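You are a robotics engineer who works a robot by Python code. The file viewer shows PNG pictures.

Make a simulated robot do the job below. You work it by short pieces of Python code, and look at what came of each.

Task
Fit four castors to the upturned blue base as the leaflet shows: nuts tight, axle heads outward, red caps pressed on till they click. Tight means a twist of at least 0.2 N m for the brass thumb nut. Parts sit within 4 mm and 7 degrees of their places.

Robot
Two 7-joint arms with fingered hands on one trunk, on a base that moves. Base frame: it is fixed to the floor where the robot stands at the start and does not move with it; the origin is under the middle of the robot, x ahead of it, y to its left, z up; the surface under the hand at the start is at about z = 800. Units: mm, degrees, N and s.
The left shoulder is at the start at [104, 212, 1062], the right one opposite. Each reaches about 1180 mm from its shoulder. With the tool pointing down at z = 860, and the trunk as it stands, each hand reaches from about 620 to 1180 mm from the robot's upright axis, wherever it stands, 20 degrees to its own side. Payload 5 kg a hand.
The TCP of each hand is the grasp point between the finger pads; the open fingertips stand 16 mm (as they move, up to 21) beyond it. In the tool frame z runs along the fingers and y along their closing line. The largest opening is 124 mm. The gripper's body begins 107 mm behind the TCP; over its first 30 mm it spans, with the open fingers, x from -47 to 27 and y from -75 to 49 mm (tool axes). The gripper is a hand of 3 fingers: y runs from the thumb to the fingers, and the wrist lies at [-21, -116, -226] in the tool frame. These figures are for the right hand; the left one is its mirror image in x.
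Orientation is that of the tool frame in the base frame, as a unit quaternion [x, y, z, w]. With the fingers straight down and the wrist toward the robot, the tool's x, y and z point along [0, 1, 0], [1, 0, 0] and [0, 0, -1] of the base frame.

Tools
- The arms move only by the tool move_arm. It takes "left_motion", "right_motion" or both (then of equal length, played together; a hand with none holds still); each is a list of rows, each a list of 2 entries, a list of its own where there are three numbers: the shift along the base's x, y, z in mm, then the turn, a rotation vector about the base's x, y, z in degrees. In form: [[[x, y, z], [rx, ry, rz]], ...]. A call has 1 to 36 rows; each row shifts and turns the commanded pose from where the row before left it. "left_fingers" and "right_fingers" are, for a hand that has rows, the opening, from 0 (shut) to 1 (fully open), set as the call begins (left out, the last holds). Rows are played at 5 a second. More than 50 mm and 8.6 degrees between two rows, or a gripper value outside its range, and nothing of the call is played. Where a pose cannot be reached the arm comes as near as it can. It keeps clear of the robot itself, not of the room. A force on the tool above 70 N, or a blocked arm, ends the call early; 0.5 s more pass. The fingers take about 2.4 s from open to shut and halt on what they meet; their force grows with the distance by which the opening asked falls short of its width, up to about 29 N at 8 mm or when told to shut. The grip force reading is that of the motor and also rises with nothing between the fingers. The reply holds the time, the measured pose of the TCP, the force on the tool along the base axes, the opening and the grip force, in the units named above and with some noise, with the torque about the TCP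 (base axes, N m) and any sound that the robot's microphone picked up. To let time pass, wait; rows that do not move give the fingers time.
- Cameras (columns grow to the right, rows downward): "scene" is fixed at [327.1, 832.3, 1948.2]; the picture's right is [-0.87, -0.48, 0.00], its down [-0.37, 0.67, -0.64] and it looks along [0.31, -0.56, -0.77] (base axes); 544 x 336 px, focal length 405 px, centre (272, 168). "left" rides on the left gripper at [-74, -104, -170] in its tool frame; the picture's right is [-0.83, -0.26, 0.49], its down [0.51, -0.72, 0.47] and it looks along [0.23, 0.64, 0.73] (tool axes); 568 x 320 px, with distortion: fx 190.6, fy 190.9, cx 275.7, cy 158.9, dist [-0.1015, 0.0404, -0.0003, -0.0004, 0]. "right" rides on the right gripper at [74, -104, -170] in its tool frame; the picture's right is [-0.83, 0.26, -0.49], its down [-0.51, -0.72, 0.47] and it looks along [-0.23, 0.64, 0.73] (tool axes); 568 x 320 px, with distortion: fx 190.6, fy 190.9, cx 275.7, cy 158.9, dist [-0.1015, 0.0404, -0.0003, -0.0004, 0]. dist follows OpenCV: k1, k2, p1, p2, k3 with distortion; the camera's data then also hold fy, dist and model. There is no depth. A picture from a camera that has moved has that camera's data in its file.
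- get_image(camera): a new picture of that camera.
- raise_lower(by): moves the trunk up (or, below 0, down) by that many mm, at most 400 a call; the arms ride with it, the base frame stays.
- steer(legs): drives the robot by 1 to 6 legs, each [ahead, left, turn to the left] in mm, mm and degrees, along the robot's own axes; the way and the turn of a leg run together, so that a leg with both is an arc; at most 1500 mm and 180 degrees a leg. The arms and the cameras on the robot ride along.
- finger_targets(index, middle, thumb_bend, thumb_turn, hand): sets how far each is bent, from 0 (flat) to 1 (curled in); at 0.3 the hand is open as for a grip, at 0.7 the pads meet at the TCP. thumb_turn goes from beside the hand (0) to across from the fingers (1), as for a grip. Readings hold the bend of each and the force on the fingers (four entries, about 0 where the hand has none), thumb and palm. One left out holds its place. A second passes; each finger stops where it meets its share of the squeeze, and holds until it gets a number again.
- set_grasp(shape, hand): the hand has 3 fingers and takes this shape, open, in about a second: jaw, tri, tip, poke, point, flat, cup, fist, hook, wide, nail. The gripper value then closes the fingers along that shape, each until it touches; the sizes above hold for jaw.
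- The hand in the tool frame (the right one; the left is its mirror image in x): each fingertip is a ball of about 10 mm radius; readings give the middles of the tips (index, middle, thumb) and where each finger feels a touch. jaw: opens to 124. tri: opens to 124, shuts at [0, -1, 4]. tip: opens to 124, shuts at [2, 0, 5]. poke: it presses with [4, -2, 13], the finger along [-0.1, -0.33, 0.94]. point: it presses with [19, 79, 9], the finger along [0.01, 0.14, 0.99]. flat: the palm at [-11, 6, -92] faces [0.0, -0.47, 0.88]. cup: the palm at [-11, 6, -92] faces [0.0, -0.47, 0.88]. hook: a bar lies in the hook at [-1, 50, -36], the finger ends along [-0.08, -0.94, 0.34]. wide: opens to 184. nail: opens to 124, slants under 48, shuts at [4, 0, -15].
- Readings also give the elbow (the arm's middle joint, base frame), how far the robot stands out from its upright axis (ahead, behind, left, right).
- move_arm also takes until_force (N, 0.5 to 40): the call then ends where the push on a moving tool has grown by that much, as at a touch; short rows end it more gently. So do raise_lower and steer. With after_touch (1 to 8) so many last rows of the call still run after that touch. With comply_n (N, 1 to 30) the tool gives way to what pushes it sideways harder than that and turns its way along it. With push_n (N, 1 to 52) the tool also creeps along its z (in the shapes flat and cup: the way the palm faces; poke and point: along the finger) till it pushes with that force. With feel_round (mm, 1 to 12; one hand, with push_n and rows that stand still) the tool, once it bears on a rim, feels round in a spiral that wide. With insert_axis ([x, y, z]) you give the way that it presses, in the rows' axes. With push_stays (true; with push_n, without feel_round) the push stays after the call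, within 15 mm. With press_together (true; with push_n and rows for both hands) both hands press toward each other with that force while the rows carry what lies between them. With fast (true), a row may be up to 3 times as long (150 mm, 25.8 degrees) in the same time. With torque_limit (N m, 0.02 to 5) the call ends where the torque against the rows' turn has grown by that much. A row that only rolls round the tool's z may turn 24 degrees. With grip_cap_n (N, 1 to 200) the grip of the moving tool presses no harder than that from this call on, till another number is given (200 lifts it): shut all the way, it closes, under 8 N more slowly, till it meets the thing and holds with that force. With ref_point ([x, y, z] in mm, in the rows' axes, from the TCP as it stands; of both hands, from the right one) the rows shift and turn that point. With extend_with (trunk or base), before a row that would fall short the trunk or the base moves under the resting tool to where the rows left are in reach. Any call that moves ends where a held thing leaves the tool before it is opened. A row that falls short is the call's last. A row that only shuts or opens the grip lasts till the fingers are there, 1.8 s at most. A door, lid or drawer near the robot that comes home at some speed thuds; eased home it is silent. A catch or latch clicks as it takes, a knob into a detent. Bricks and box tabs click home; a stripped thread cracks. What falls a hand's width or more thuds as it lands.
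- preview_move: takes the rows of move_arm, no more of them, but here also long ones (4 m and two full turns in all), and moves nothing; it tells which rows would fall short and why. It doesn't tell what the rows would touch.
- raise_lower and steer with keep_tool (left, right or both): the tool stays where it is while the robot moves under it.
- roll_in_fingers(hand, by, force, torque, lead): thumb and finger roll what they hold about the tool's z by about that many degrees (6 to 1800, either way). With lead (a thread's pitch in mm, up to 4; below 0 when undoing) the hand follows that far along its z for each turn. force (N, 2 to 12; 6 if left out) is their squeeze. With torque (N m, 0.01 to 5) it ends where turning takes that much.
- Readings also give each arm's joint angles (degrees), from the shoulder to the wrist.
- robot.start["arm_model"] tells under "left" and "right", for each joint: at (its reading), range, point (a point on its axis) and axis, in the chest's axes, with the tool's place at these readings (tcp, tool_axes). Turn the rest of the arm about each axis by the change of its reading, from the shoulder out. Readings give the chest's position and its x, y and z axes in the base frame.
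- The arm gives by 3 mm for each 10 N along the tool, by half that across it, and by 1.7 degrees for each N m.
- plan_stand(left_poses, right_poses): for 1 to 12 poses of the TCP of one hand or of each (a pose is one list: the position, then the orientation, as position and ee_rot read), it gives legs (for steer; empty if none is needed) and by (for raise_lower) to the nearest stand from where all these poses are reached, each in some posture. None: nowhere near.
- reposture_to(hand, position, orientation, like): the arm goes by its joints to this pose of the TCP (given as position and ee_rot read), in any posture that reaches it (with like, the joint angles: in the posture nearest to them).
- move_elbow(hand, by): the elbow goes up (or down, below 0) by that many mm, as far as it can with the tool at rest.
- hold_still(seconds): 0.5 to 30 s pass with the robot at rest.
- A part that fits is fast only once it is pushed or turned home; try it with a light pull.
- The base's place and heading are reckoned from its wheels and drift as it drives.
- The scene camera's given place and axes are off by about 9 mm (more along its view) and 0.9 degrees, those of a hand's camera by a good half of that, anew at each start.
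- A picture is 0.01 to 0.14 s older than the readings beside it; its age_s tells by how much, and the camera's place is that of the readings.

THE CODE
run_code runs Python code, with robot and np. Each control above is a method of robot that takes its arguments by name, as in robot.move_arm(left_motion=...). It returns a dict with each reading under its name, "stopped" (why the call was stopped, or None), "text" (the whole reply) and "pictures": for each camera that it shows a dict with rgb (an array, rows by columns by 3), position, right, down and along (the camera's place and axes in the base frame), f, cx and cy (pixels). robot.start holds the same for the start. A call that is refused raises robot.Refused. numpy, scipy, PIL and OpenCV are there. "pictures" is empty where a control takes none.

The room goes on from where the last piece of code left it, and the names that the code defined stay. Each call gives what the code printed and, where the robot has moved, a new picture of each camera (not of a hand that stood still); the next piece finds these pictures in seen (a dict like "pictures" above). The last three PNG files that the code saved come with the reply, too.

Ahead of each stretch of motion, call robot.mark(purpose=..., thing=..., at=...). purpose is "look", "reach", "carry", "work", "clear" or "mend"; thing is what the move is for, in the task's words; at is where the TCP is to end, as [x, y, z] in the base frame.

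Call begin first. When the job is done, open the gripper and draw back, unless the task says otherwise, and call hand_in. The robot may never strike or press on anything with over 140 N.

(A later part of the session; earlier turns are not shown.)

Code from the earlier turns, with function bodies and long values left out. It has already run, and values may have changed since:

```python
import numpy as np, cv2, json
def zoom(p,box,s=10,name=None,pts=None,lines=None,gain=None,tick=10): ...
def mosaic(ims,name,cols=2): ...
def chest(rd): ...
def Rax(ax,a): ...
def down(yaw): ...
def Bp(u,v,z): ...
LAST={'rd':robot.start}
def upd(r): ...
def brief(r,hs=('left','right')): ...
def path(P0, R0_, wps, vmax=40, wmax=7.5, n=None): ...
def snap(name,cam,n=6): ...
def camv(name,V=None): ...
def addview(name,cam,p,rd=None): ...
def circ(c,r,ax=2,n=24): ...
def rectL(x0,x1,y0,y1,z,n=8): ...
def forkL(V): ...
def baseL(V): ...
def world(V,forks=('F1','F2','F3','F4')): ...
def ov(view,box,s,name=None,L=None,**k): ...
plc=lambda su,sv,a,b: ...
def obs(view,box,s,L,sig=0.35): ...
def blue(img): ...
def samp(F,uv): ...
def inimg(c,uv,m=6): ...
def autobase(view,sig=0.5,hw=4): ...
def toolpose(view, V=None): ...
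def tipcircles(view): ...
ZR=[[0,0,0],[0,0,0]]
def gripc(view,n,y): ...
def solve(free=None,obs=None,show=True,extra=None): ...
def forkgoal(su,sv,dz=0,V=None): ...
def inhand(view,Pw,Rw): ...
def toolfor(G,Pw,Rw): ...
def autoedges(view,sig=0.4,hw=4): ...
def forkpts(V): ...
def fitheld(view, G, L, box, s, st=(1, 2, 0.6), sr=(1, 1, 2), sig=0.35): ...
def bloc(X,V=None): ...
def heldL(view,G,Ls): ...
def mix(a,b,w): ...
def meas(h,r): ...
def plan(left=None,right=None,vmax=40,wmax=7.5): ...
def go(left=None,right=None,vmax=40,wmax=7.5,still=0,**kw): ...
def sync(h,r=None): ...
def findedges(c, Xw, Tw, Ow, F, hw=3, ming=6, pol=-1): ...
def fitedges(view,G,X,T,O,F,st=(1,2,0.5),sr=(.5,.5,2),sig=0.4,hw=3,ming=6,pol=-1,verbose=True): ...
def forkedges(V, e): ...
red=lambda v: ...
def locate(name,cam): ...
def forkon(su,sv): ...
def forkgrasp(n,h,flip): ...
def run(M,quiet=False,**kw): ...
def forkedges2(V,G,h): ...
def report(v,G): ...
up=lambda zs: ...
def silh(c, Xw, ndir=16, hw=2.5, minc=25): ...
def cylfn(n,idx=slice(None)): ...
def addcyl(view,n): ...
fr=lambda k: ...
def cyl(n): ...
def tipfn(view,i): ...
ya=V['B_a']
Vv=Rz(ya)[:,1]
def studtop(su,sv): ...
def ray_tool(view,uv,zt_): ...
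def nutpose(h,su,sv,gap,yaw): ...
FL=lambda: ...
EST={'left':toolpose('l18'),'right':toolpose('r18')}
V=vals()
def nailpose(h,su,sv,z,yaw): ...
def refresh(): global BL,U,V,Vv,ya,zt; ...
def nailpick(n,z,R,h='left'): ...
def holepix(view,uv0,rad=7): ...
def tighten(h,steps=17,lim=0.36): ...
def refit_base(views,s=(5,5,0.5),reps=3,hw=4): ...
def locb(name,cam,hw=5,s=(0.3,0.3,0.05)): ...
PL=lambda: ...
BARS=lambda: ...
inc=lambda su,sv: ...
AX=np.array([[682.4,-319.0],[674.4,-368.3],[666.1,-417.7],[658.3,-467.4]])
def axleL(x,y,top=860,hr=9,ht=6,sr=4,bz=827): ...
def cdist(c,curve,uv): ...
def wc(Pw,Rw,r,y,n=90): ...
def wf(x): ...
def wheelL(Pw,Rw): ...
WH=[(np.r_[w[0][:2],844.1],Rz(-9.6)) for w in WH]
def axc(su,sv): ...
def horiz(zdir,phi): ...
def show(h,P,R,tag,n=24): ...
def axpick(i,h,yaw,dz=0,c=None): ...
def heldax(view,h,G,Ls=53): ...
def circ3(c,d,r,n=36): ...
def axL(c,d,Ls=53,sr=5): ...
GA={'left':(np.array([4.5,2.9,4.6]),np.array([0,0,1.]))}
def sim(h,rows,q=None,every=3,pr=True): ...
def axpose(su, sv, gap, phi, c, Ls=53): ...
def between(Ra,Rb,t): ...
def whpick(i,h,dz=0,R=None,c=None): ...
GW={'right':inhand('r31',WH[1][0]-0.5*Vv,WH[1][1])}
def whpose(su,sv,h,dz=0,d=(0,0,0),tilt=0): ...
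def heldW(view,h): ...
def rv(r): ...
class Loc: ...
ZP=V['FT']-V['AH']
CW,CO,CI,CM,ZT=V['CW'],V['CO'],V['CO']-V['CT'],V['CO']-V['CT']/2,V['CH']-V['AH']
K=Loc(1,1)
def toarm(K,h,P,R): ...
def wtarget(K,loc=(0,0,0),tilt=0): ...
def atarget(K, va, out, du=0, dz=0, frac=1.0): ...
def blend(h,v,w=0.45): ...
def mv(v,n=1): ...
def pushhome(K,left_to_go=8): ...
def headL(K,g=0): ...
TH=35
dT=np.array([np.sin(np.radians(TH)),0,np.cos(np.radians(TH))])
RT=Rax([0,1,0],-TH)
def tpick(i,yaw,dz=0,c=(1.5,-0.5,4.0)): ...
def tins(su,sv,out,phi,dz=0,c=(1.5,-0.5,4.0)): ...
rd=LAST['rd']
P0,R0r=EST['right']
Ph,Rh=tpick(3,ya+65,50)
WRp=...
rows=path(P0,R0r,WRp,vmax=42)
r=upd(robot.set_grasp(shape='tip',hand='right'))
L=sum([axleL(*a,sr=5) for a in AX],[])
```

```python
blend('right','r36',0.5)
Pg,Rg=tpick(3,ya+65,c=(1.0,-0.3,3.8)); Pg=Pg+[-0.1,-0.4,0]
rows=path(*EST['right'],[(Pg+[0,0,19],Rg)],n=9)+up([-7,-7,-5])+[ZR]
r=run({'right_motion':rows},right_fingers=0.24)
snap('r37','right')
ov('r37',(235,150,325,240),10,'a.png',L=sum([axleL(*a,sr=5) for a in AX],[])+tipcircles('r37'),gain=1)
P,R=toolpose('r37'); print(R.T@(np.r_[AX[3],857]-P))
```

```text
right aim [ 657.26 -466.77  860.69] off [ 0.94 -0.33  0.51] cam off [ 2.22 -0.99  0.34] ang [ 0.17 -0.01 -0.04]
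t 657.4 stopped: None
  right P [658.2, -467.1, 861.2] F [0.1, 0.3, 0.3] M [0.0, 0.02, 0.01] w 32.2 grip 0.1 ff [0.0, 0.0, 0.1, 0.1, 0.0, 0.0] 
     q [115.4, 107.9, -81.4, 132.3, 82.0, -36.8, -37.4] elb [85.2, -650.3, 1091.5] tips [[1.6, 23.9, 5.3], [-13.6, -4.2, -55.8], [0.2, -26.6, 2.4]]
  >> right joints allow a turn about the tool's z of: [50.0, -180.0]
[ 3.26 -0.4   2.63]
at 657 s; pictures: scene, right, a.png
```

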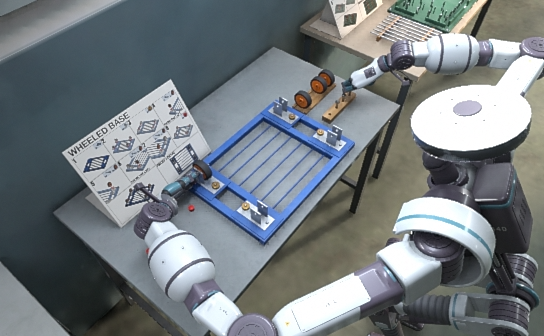

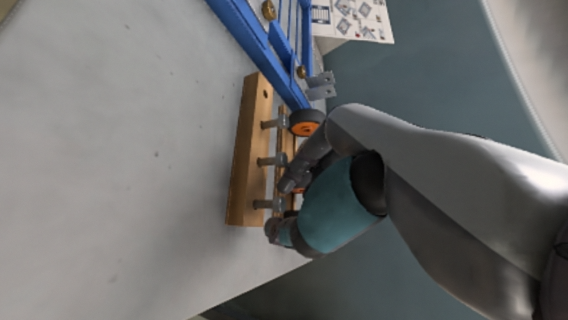

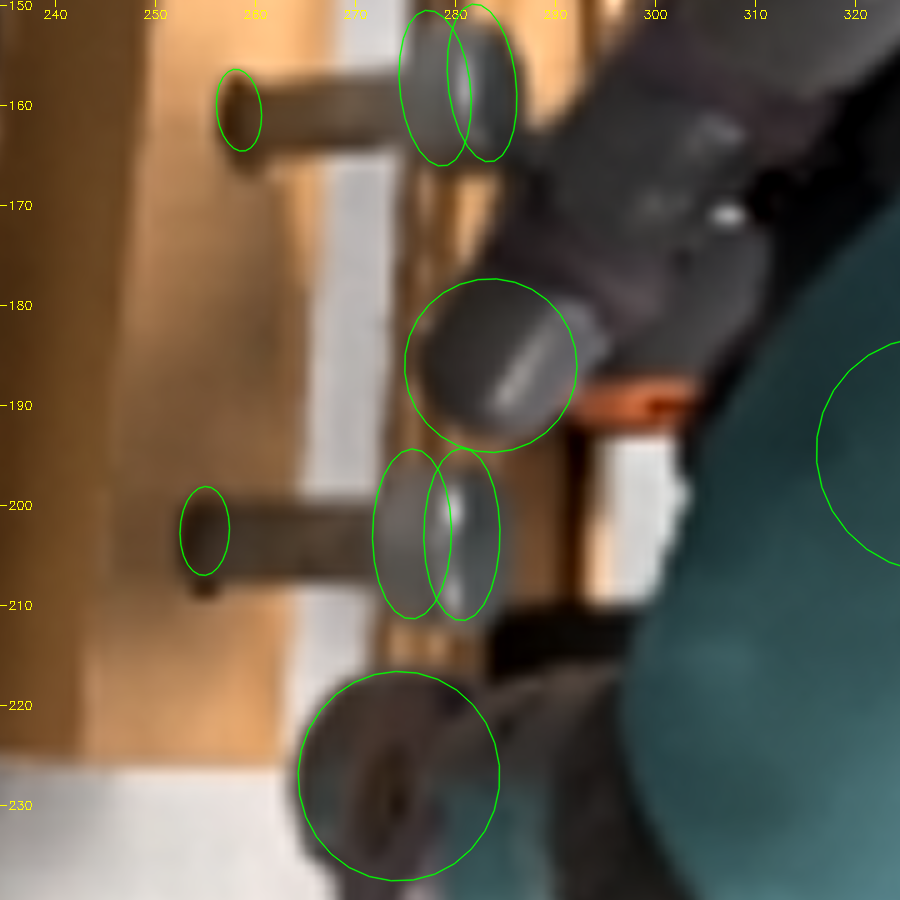

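```python
d=EST['right'][1]@np.array([0.82,0,-0.57])*1.4
r=run({'right_motion':mv(d)+[ZR]*5},right_fingers=0,grip_cap_n=12)
print(r['right_touch'])
snap('r38','right')
ov('r38',(235,150,325,240),8,'a.png',L=sum([axleL(*a,sr=4.5) for a in AX],[]),gain=1)
P,R=toolpose('r38'); print(R.T@(np.r_[AX[3],857]-P))
```

```text
right aim [ 656.67 -466.21  860.77] off [-1.37  0.91 -0.87] cam off [-0.2   0.76 -0.65] ang [ 0.1  -0.06 -0.07]
t 659.1 stopped: None
  right P [655.3, -465.3, 859.9] F [0.5, 0.7, 0.6] M [0.01, 0.0, 0.0] w 16.6 grip 11.9 ff [10.2, 0.0, 0.1, 0.0, 10.1, 0.0] 
     q [115.3, 108.2, -81.4, 132.6, 81.9, -36.8, -37.3] elb [85.1, -649.0, 1092.3] tips [[2.6, 16.0, 5.2], [-12.8, -3.9, -61.2], [-0.2, -17.5, 2.3]]
  >> right joints allow a turn about the tool's z of: [50.0, -180.0]
[[1.5, 9.4, 3.8], None, [0.5, -8.7, 2.6]]
[-0.36 -0.55  4.05]
at 659 s; pictures: scene, right, a.png
```

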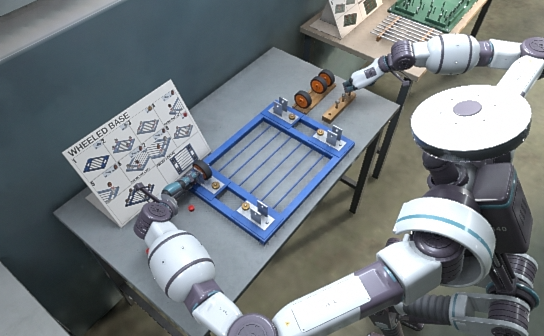

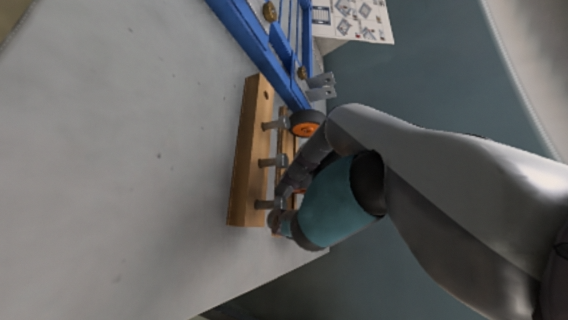

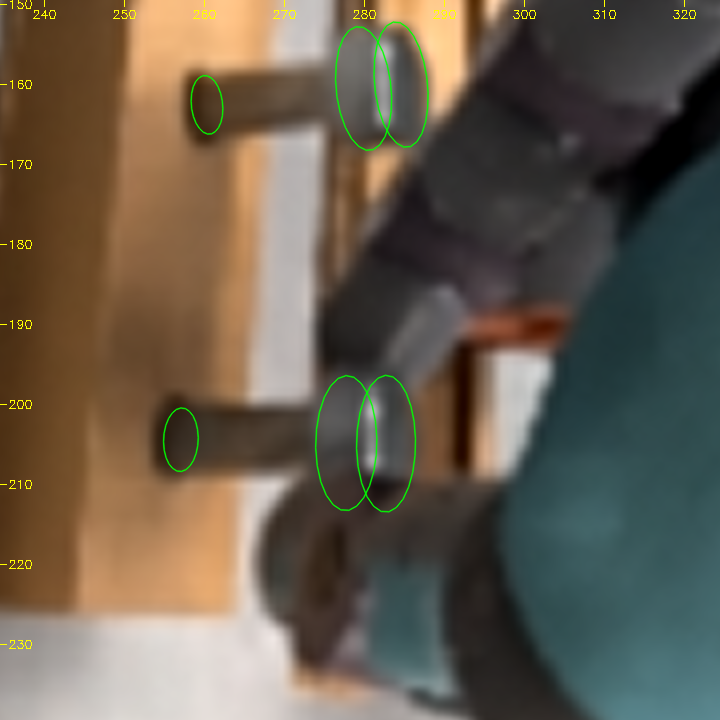

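```python
P0,R0l=EST['left']; Pw,Rw=whpick(0,'left',75)
rowsL=path(P0,R0l,[(P0+18*Vv+[0,0,8],R0l),(P0+22*Vv+[0,0,62],between(R0l,Rw,0.12))],n=7)
robot.mark(purpose='carry',thing='axle',at=tins(1,-1,40,40)[0].tolist())
r=run({'right_motion':up([2,5,9,12,14,12,6]),'left_motion':rowsL},right_fingers=0,grip_cap_n=17)
print(r['right_touch'])
snap('r39','right'); snap('l61','left')
GA['right']=(np.array([0.8,0.3,3.4]),dT)
mosaic([ov('r39',(225,170,305,240),10,L=heldax('r39','right',GA['right']),gain=1),zoom(camv('l61'),(215,140,295,210),10,gain=1)],'a.png')
```

```text
right aim [ 656.62 -466.02  920.6 ] off [-1.02  0.92  0.8 ] cam off [ 0.66 -0.47  2.81] ang [0.13 0.01 0.03]
left aim [949.93 256.39 945.12] off [-0.03 -1.89  1.88] cam off [-0.82 -2.48  0.25] ang [ 0.37 -0.3   0.07]
t 661.0 stopped: None
  right P [655.6, -465.1, 921.4] F [0.5, -0.4, -1.0] M [-0.02, -0.02, 0.03] w 15.3 grip 16.9 ff [14.7, 0.1, 0.1, 0.0, 14.7, 0.0] 
     q [119.5, 107.8, -76.2, 132.0, 88.5, -44.6, -39.0] elb [80.2, -648.6, 1090.3] tips [[2.6, 16.0, 5.2], [-12.7, -3.0, -71.7], [-0.5, -15.6, 2.3]]
  left P [949.9, 254.5, 947.0] F [-0.3, 0.0, -0.1] M [0.06, -0.02, 0.0] w 0.0 grip 16.4 ff [0.1, 0.0, 0.1, 0.1, 0.1, 0.0] 
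     q [117.5, 54.9, -75.0, 78.8, 126.8, -64.9, 67.3] elb [492.9, 613.5, 1025.3] tips [[-7.8, 4.0, 4.4], [14.4, 4.8, 5.4], [1.7, -8.9, 3.7]]
  >> left joints allow a turn about the tool's z of: [150.0, -80.0]
  >> right joints allow a turn about the tool's z of: [50.0, -140.0]
[[2.3, 9.0, 3.5], None, [-0.3, -7.9, 3.4]]
at 662 s; pictures: scene, right, left, a.png
```

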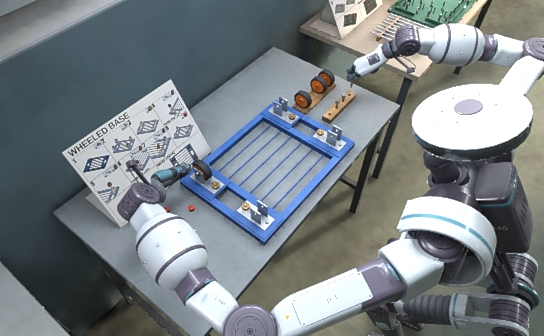

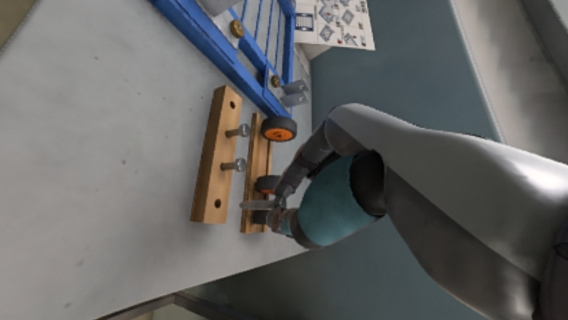

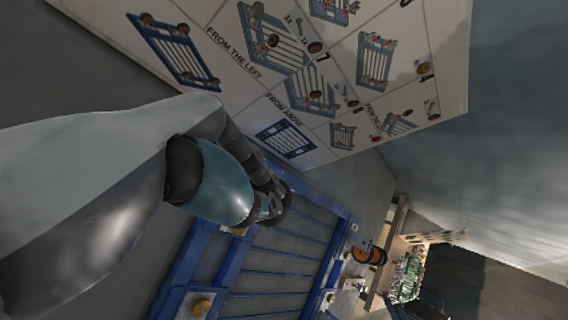

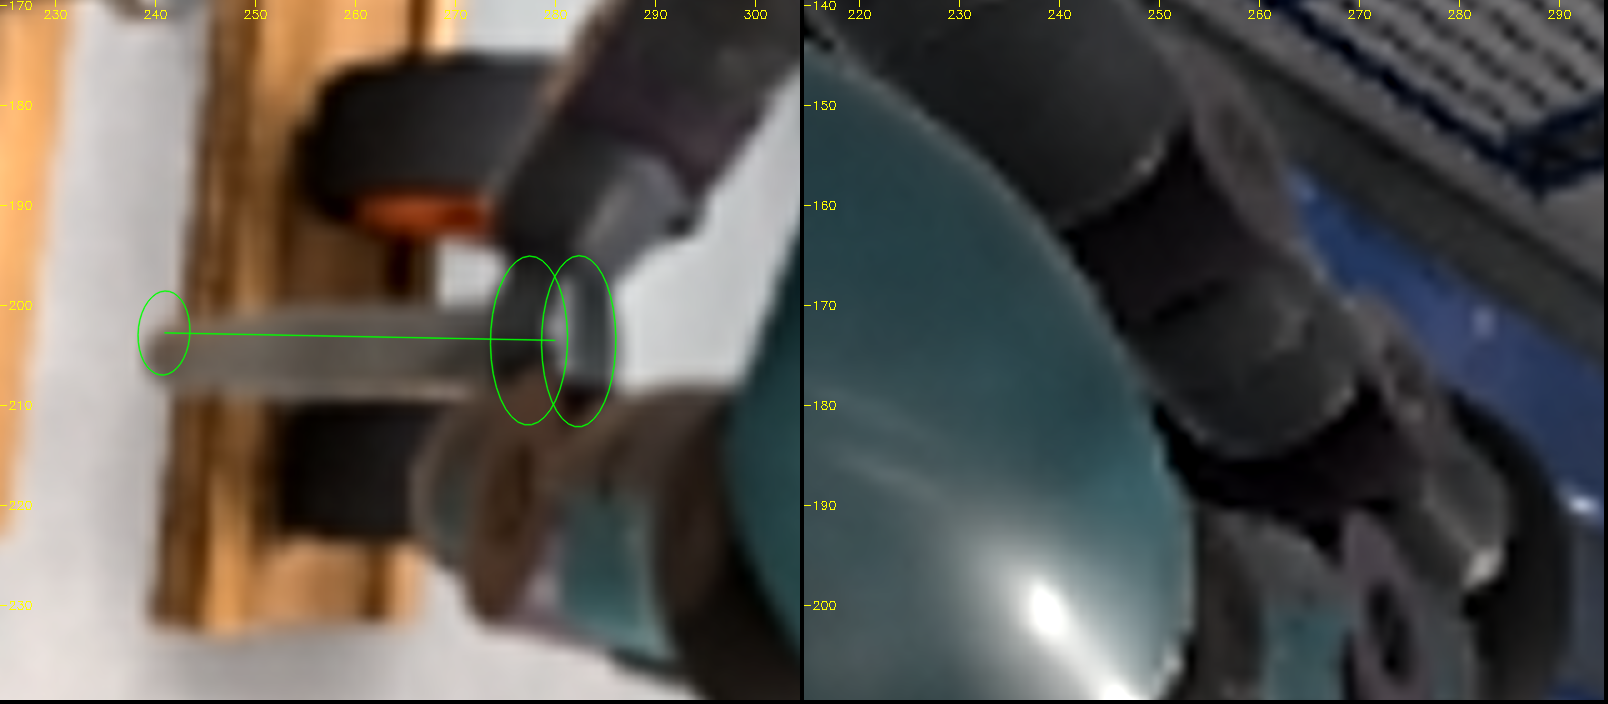

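```python
Ps,Rs=tins(1,-1,160,40,dz=70); P0,R0r=EST['right']
rowsR=path(P0,R0r,[(P0+[20,0,35],between(R0r,Rs,0.15)),((P0+Ps)/2+[0,-5,38],between(R0r,Rs,0.55)),(Ps,Rs)],vmax=30,wmax=7)
P0,R0l=EST['left']
rowsL=path(P0,R0l,[(P0+[-12,-35,42],between(R0l,Rw,0.18)),(np.array([880,0,1000.]),between(R0l,Rw,0.62)),(Pw+[15,90,50],between(R0l,Rw,0.93)),(Pw,Rw)],vmax=42)
print(len(rowsR),len(rowsL)); N=max(len(rowsR),len(rowsL)); rowsR+=[ZR]*(N-len(rowsR)); rowsL+=[ZR]*(N-len(rowsL))
o=sim('right',rowsR); print([np.round(P+R@(dT*57)).tolist() for P,R,q,p in o][::2]); o=sim('left',rowsL)
pv=robot.preview_move(left_motion=rowsL,right_motion=rowsR)['text']; print(pv)
```

```text
21 18
0 [ 660. -466.  929.] q [120. 107. -75. 131.  89. -47. -36.] e 0.4 elb [  93. -651. 1089.] wr [ 507. -497. 1129.] tip [ 685. -485.  880.]
3 [ 680. -466.  958.] q [121. 100. -69. 123.  94. -59. -21.] e 0.9 elb [ 149. -660. 1084.] wr [ 555. -508. 1176.] tip [ 693. -478.  903.]
6 [ 703. -464.  968.] q [121.  93. -67. 115.  99. -68.  -6.] e 0.6 elb [ 202. -662. 1079.] wr [ 608. -528. 1195.] tip [ 703. -466.  910.]
9 [ 727. -460.  973.] q [121.  88. -67. 106. 103. -74.   7.] e 0.5 elb [ 246. -659. 1075.] wr [ 657. -552. 1200.] tip [ 718. -450.  917.]
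12 [ 753. -456.  973.] q [121.  84. -68.  98. 108. -78.  20.] e 0.4 elb [ 280. -654. 1070.] wr [ 701. -580. 1189.] tip [ 738. -433.  922.]
15 [ 780. -451.  967.] q [119.  81. -69.  91. 114. -79.  33.] e 0.5 elb [ 306. -648. 1063.] wr [ 736. -606. 1164.] tip [ 763. -414.  925.]
18 [ 809. -444.  955.] q [117.  78. -71.  85. 121. -77.  45.] e 0.6 elb [ 325. -643. 1055.] wr [ 762. -627. 1126.] tip [ 795. -397.  925.]
20 [ 821. -441.  950.] q [116.  77. -71.  84. 124. -76.  50.] e 0.1 elb [ 330. -641. 1051.] wr [ 769. -632. 1110.] tip [ 808. -391.  924.]
[[658.0, -464.0, 872.0], [665.0, -457.0, 897.0], [675.0, -447.0, 909.0], [688.0, -437.0, 920.0], [703.0, -427.0, 930.0], [721.0, -417.0, 939.0], [741.0, -408.0, 946.0], [763.0, -400.0, 950.0], [788.0, -393.0, 952.0], [815.0, -387.0, 952.0], [831.0, -385.0, 950.0]]
0 [948. 250. 957.] q [119.  54. -75.  79. 125. -66.  67.] e 0.4 elb [ 496.  611. 1033.] wr [ 912.  469. 1083.] tip [933. 196. 943.]
3 [928. 189. 992.] q [127.  51. -79.  86. 112. -68.  68.] e 0.0 elb [ 520.  591. 1075.] wr [ 895.  374. 1164.] tip [910. 143. 961.]
6 [896.  63. 999.] q [135.  42. -84.  95.  96. -69.  75.] e 0.0 elb [ 568.  534. 1120.] wr [ 850.  203. 1206.] tip [879.  30. 955.]
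9 [864. -61. 998.] q [140.  29. -88.  98.  85. -72.  81.] e 0.0 elb [ 617.  440. 1166.] wr [ 798.   40. 1222.] tip [852. -81. 945.]
12 [ 833. -180.  984.] q [144.  14. -92.  95.  77. -75.  85.] e 0.0 elb [ 646.  320. 1200.] wr [ 747. -111. 1213.] tip [ 827. -190.  928.]
15 [ 811. -291.  950.] q [145.  -2. -96.  87.  72. -77.  85.] e 0.0 elb [ 648.  193. 1207.] wr [ 706. -245. 1177.] tip [ 810. -293.  893.]
18 [ 805. -331.  923.] q [144.  -7. -98.  83.  70. -77.  85.] e 0.3 elb [ 644.  148. 1195.] wr [ 694. -290. 1149.] tip [ 805. -331.  865.]
20 [ 805. -331.  923.] q [144.  -7. -98.  83.  70. -77.  85.] e 0.3 elb [ 644.  148. 1195.] wr [ 694. -290. 1149.] tip [ 805. -331.  865.]
every row is in reach
left fingertips at the last pose, as now bent (base frame): [[807.0, -339.0, 918.0], [812.0, -317.0, 918.0], [796.0, -327.0, 919.0]]
right fingertips at the last pose, as now bent (base frame): [[833.0, -437.0, 938.0], [826.0, -509.0, 973.0], [808.0, -436.0, 958.0]]
at 664 s; pictures: scene
```

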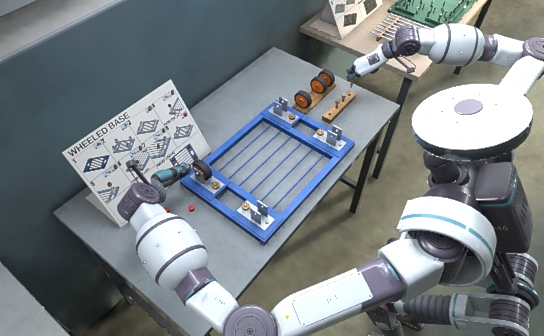

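```python
robot.mark(purpose='reach',thing='wheel',at=whpick(0,'left')[0].tolist())
r=run({'left_motion':rowsL,'right_motion':rowsR},left_fingers=0.70)
print(r['right_touch'])
snap('l62','left'); snap('r40','right')
ov('l62',(220,130,380,290),6,'a.png',L=sum([wheelL(*WH[i]) for i in (0,2,3)],[]))
ov('r40',(180,130,330,280),6,'b.png',L=heldax('r40','right',GA['right'])+[forkon(1,-1)(l,V) for l in forkL(V)])
```

```text
left aim [ 805.31 -330.57  923.1 ] off [-0.91 -1.13  1.5 ] cam off [-1.69 -0.38  1.93] ang [ 0.18 -0.13  0.  ]
right aim [ 820.84 -441.16  949.69] off [ 0.06  1.16 -0.69] cam off [-0.09 -0.64  0.36] ang [ 0.13 -0.12  0.1 ]
t 668.8 stopped: None
  left P [804.4, -331.7, 924.6] F [0.3, -0.1, -0.1] M [0.0, 0.04, -0.03] w 86.4 grip 0.0 ff [0.0, 0.0, 0.0, 0.0, 0.0, 0.1] 
     q [139.2, -6.8, -92.4, 83.2, 65.4, -82.0, 83.2] elb [652.1, 149.8, 1163.4] tips [[-9.5, 52.7, 5.7], [13.9, 52.2, 4.9], [-0.5, -54.1, 4.0]]
  right P [820.9, -440.0, 949.0] F [0.7, -1.4, -1.5] M [0.02, -0.01, 0.0] w 13.3 grip 16.8 ff [14.9, 0.0, 0.0, 0.0, 14.6, 0.0] 
     q [114.5, 77.4, -69.0, 83.9, 123.3, -76.4, 50.0] elb [330.3, -644.3, 1050.9] tips [[2.6, 16.0, 5.2], [-12.9, -2.1, -71.1], [-0.6, -15.4, 3.2]]
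  >> left joints allow a turn about the tool's z of: [140.0, -60.0]
  >> right joints allow a turn about the tool's z of: [80.0, -130.0]
[[1.3, 9.8, 4.7], None, [1.0, -8.2, 4.4]]
at 669 s; pictures: scene, right, left, a.png, b.png
```

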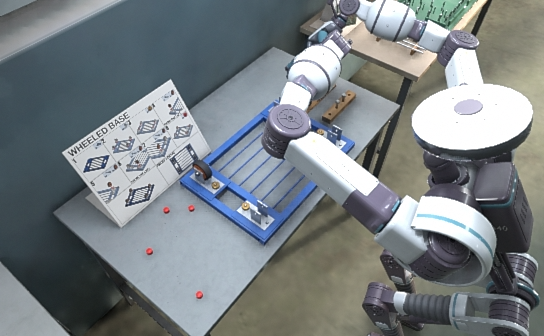

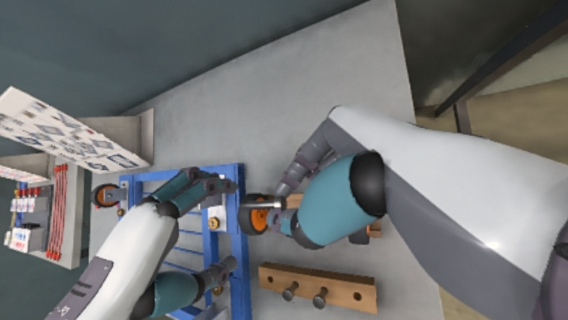

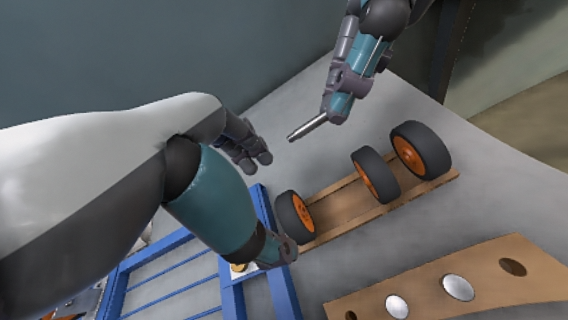

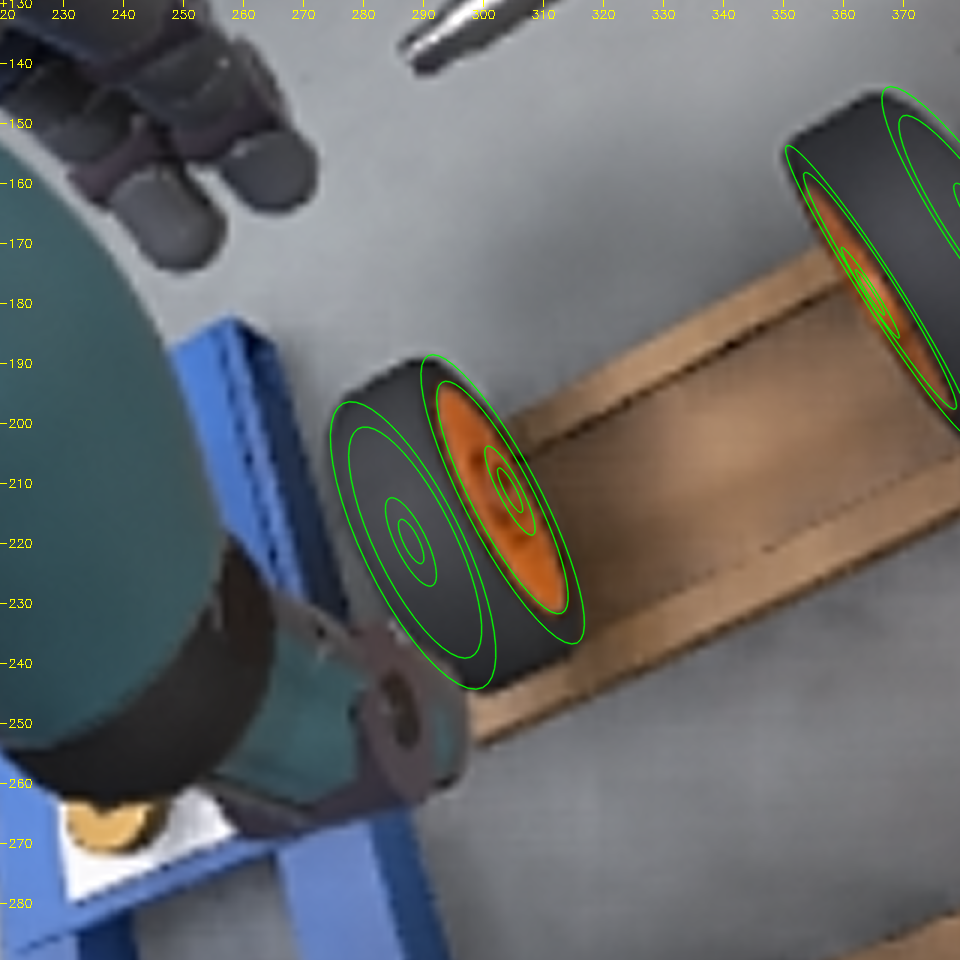

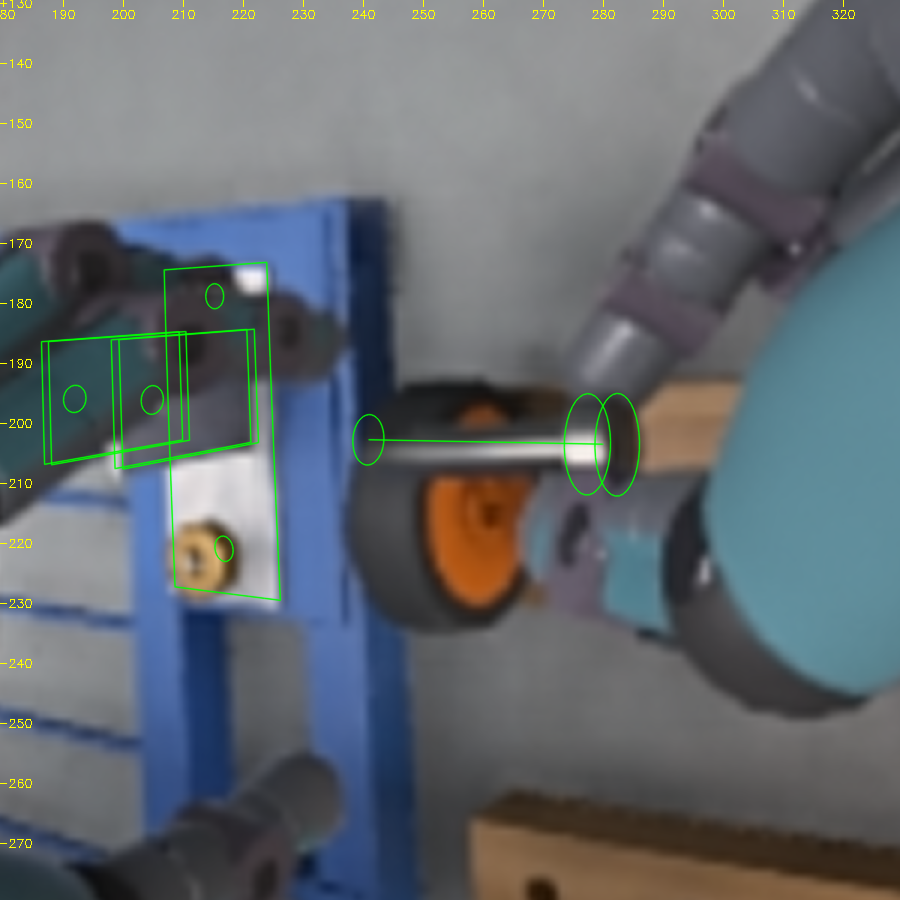

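```python
blend('left','l62',0.4)
Pg,Rg=whpick(0,'left',c=(3.2,0,4.0))
r=go(left=[(Pg,Rg)],vmax=16,still=1)
snap('l63','left'); P,R=toolpose('l63'); c=R.T@(WH[0][0]-P); print(c)
e=R@np.array([c[0]-3.2,0,0])*0.7 if abs(c[0]-3.2)>1 else np.zeros(3)
r=run({'left_motion':mv(e)+[ZR]*5},left_fingers=0,grip_cap_n=14); print(r['left_touch'])
snap('l64','left'); P,R=toolpose('l64'); print(R.T@(WH[0][0]-P))
mosaic([ov('l63',(215,140,335,270),6,L=wheelL(*WH[0])),ov('l64',(215,140,335,270),6,L=wheelL(*WH[0]))],'a.png')
```

```text
left aim [ 805.36 -330.27  848.1 ] off [-0.66  0.47  0.5 ] cam off [ 0.35  0.35 -0.43] ang [ 0.09 -0.04 -0.06]
t 670.7 stopped: None
  left P [804.7, -329.8, 848.6] F [-1.0, -0.5, -0.6] M [0.02, -0.02, -0.02] w 86.4 grip 0.1 ff [0.1, 0.0, 0.0, 0.0, 0.1, 0.1] 
     q [130.4, -6.6, -92.6, 84.3, 56.6, -82.4, 84.2] elb [663.5, 151.4, 1092.1] tips [[-9.5, 52.7, 5.7], [13.9, 52.2, 4.9], [-0.5, -54.1, 4.0]]
  >> left joints allow a turn about the tool's z of: [140.0, -60.0]
[ 2.79 -0.29  3.58]
left aim [ 805.45 -330.19  847.99] off [-0.55  0.59  0.31] cam off [ 0.47  0.46 -0.62] ang [ 0.06 -0.04 -0.03]
t 672.9 stopped: None
  left P [804.9, -329.6, 848.3] F [0.1, -0.6, -0.4] M [-0.02, 0.0, 0.01] w 67.4 grip 14.0 ff [8.4, 5.1, 0.0, 0.1, 14.1, 0.0] 
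     q [130.4, -6.6, -92.7, 84.3, 56.6, -82.4, 84.2] elb [663.5, 151.4, 1092.1] tips [[-8.6, 43.9, 5.4], [16.2, 43.7, 5.7], [0.3, -44.9, 2.4]]
  >> left joints allow a turn about the tool's z of: [140.0, -60.0]
[[-8.1, 37.2, 4.3], [13.2, 36.8, 4.1], [0.8, -37.2, 3.3]]
[ 2.56 -0.46  3.28]
at 673 s; pictures: scene, left, a.png
```

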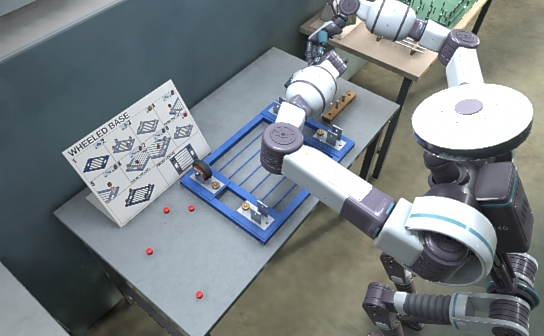

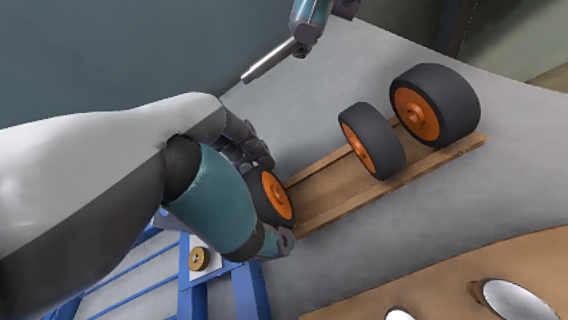

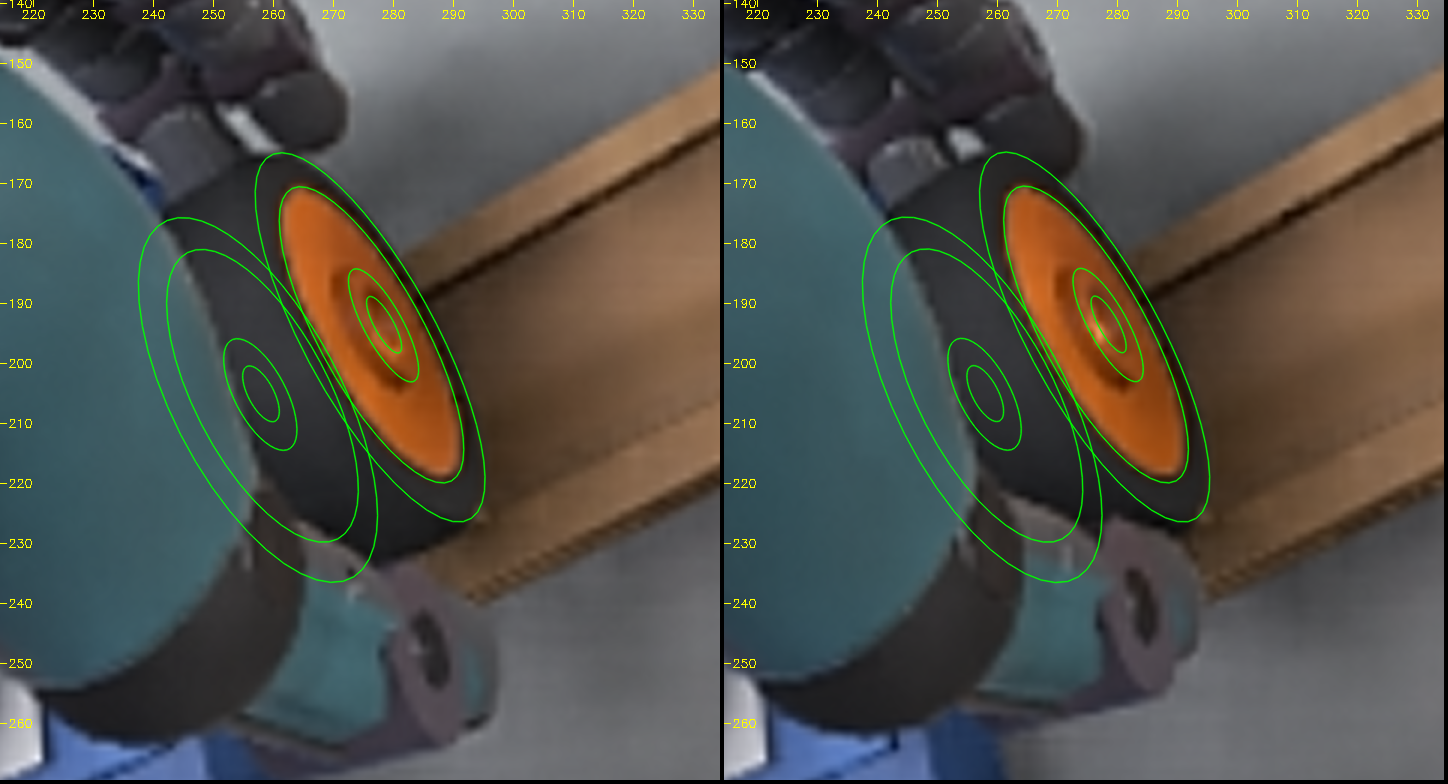

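```python
GW['left']=inhand('l64',WH[0][0]+0.4*Vv,WH[0][1]); print(GW['left'][0])
Pe,Re=whpose(1,-1,'left',60); P0,R0l=EST['left']
rowsL=path(P0,R0l,[(P0+[2,3,45],R0l),(P0+[22,40,96],Re),(Pe,Re)],vmax=22)
Pa,Ra=tins(1,-1,CO+20,40,c=GA['right'][0])
rowsR=path(*EST['right'],[(Pa,Ra)],vmax=22)
rowsR=[ZR]*6+rowsR; rowsL+=[ZR]*(len(rowsR)-len(rowsL)); print(len(rowsL))
print(robot.preview_move(left_motion=rowsL,right_motion=rowsR)['text'])
robot.mark(purpose='carry',thing='wheel',at=whpose(1,-1,'left')[0].tolist())
r=run({'left_motion':rowsL+[ZR],'right_motion':rowsR+[ZR]}); print(r['right_touch'],r['left_touch'])
snap('l65','left'); snap('r41','right')
K=Loc(1,-1); K.setW(GW['left']); WSH=[28.5,11.4,6.4,13.5]; ALEN=[53.1,0.7]; K.setA([0.8,0.0,3.6],d=(35,-3),sd=4)
mosaic([K.ov('l65',(250,160,370,290),7,vw='l65',va='r41',gain=1),K.ov('r41',(160,140,290,270),7,vw='l65',va='r41',gain=1)],'a.png')
zoom(camv('l65'),(250,160,370,290),9,'b.png',gain=1); zoom(camv('r41'),(160,150,290,260),10,'c.png',gain=1)
```

```text
[ 2.96 -0.46  3.28]
15
every row is in reach
left fingertips at the last pose, as now bent (base frame): [[899.0, -247.0, 937.0], [904.0, -222.0, 937.0], [814.0, -222.0, 939.0]]
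right fingertips at the last pose, as now bent (base frame): [[854.0, -317.0, 869.0], [847.0, -389.0, 904.0], [829.0, -316.0, 888.0]]
left aim [ 858.14 -230.26  942.47] off [-0.34 -2.14 -1.77] cam off [ 2.04 -1.2  -2.05] ang [ 0.02 -0.01  0.15]
right aim [ 841.97 -321.    880.38] off [ 0.23 -1.1  -1.08] cam off [ 1.31 -0.12 -0.21] ang [ 0.09 -0.3   0.07]
t 676.2 stopped: None
  left P [857.8, -232.4, 940.7] F [0.3, -0.1, -1.2] M [-0.04, 0.01, -0.02] w 67.4 grip 14.4 ff [8.6, 5.3, 0.0, 0.0, 14.0, 0.1] 
     q [134.7, 4.6, -86.8, 88.4, 61.7, -83.8, 74.7] elb [665.0, 246.4, 1129.1] tips [[-8.6, 43.9, 5.4], [16.2, 43.7, 5.7], [0.3, -44.9, 2.4]]
  right P [842.2, -322.1, 879.3] F [0.2, 0.4, -0.5] M [0.01, 0.01, 0.04] w 13.4 grip 16.9 ff [14.9, 0.1, 0.0, 0.0, 14.6, 0.0] 
     q [110.7, 72.9, -72.6, 93.4, 118.1, -63.3, 58.3] elb [362.1, -629.2, 1027.1] tips [[2.6, 16.0, 5.2], [-12.9, -2.1, -71.1], [0.8, -15.9, 3.5]]
  >> left joints allow a turn about the tool's z of: [150.0, -100.0]
  >> right joints allow a turn about the tool's z of: [110.0, -150.0]
[[2.8, 10.2, 4.7], None, [1.1, -8.6, 3.0]] [[-8.2, 36.9, 5.3], [14.9, 37.2, 4.5], [0.3, -36.8, 3.5]]
at 676 s; pictures: scene, right, left, a.png, b.png, c.png
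```

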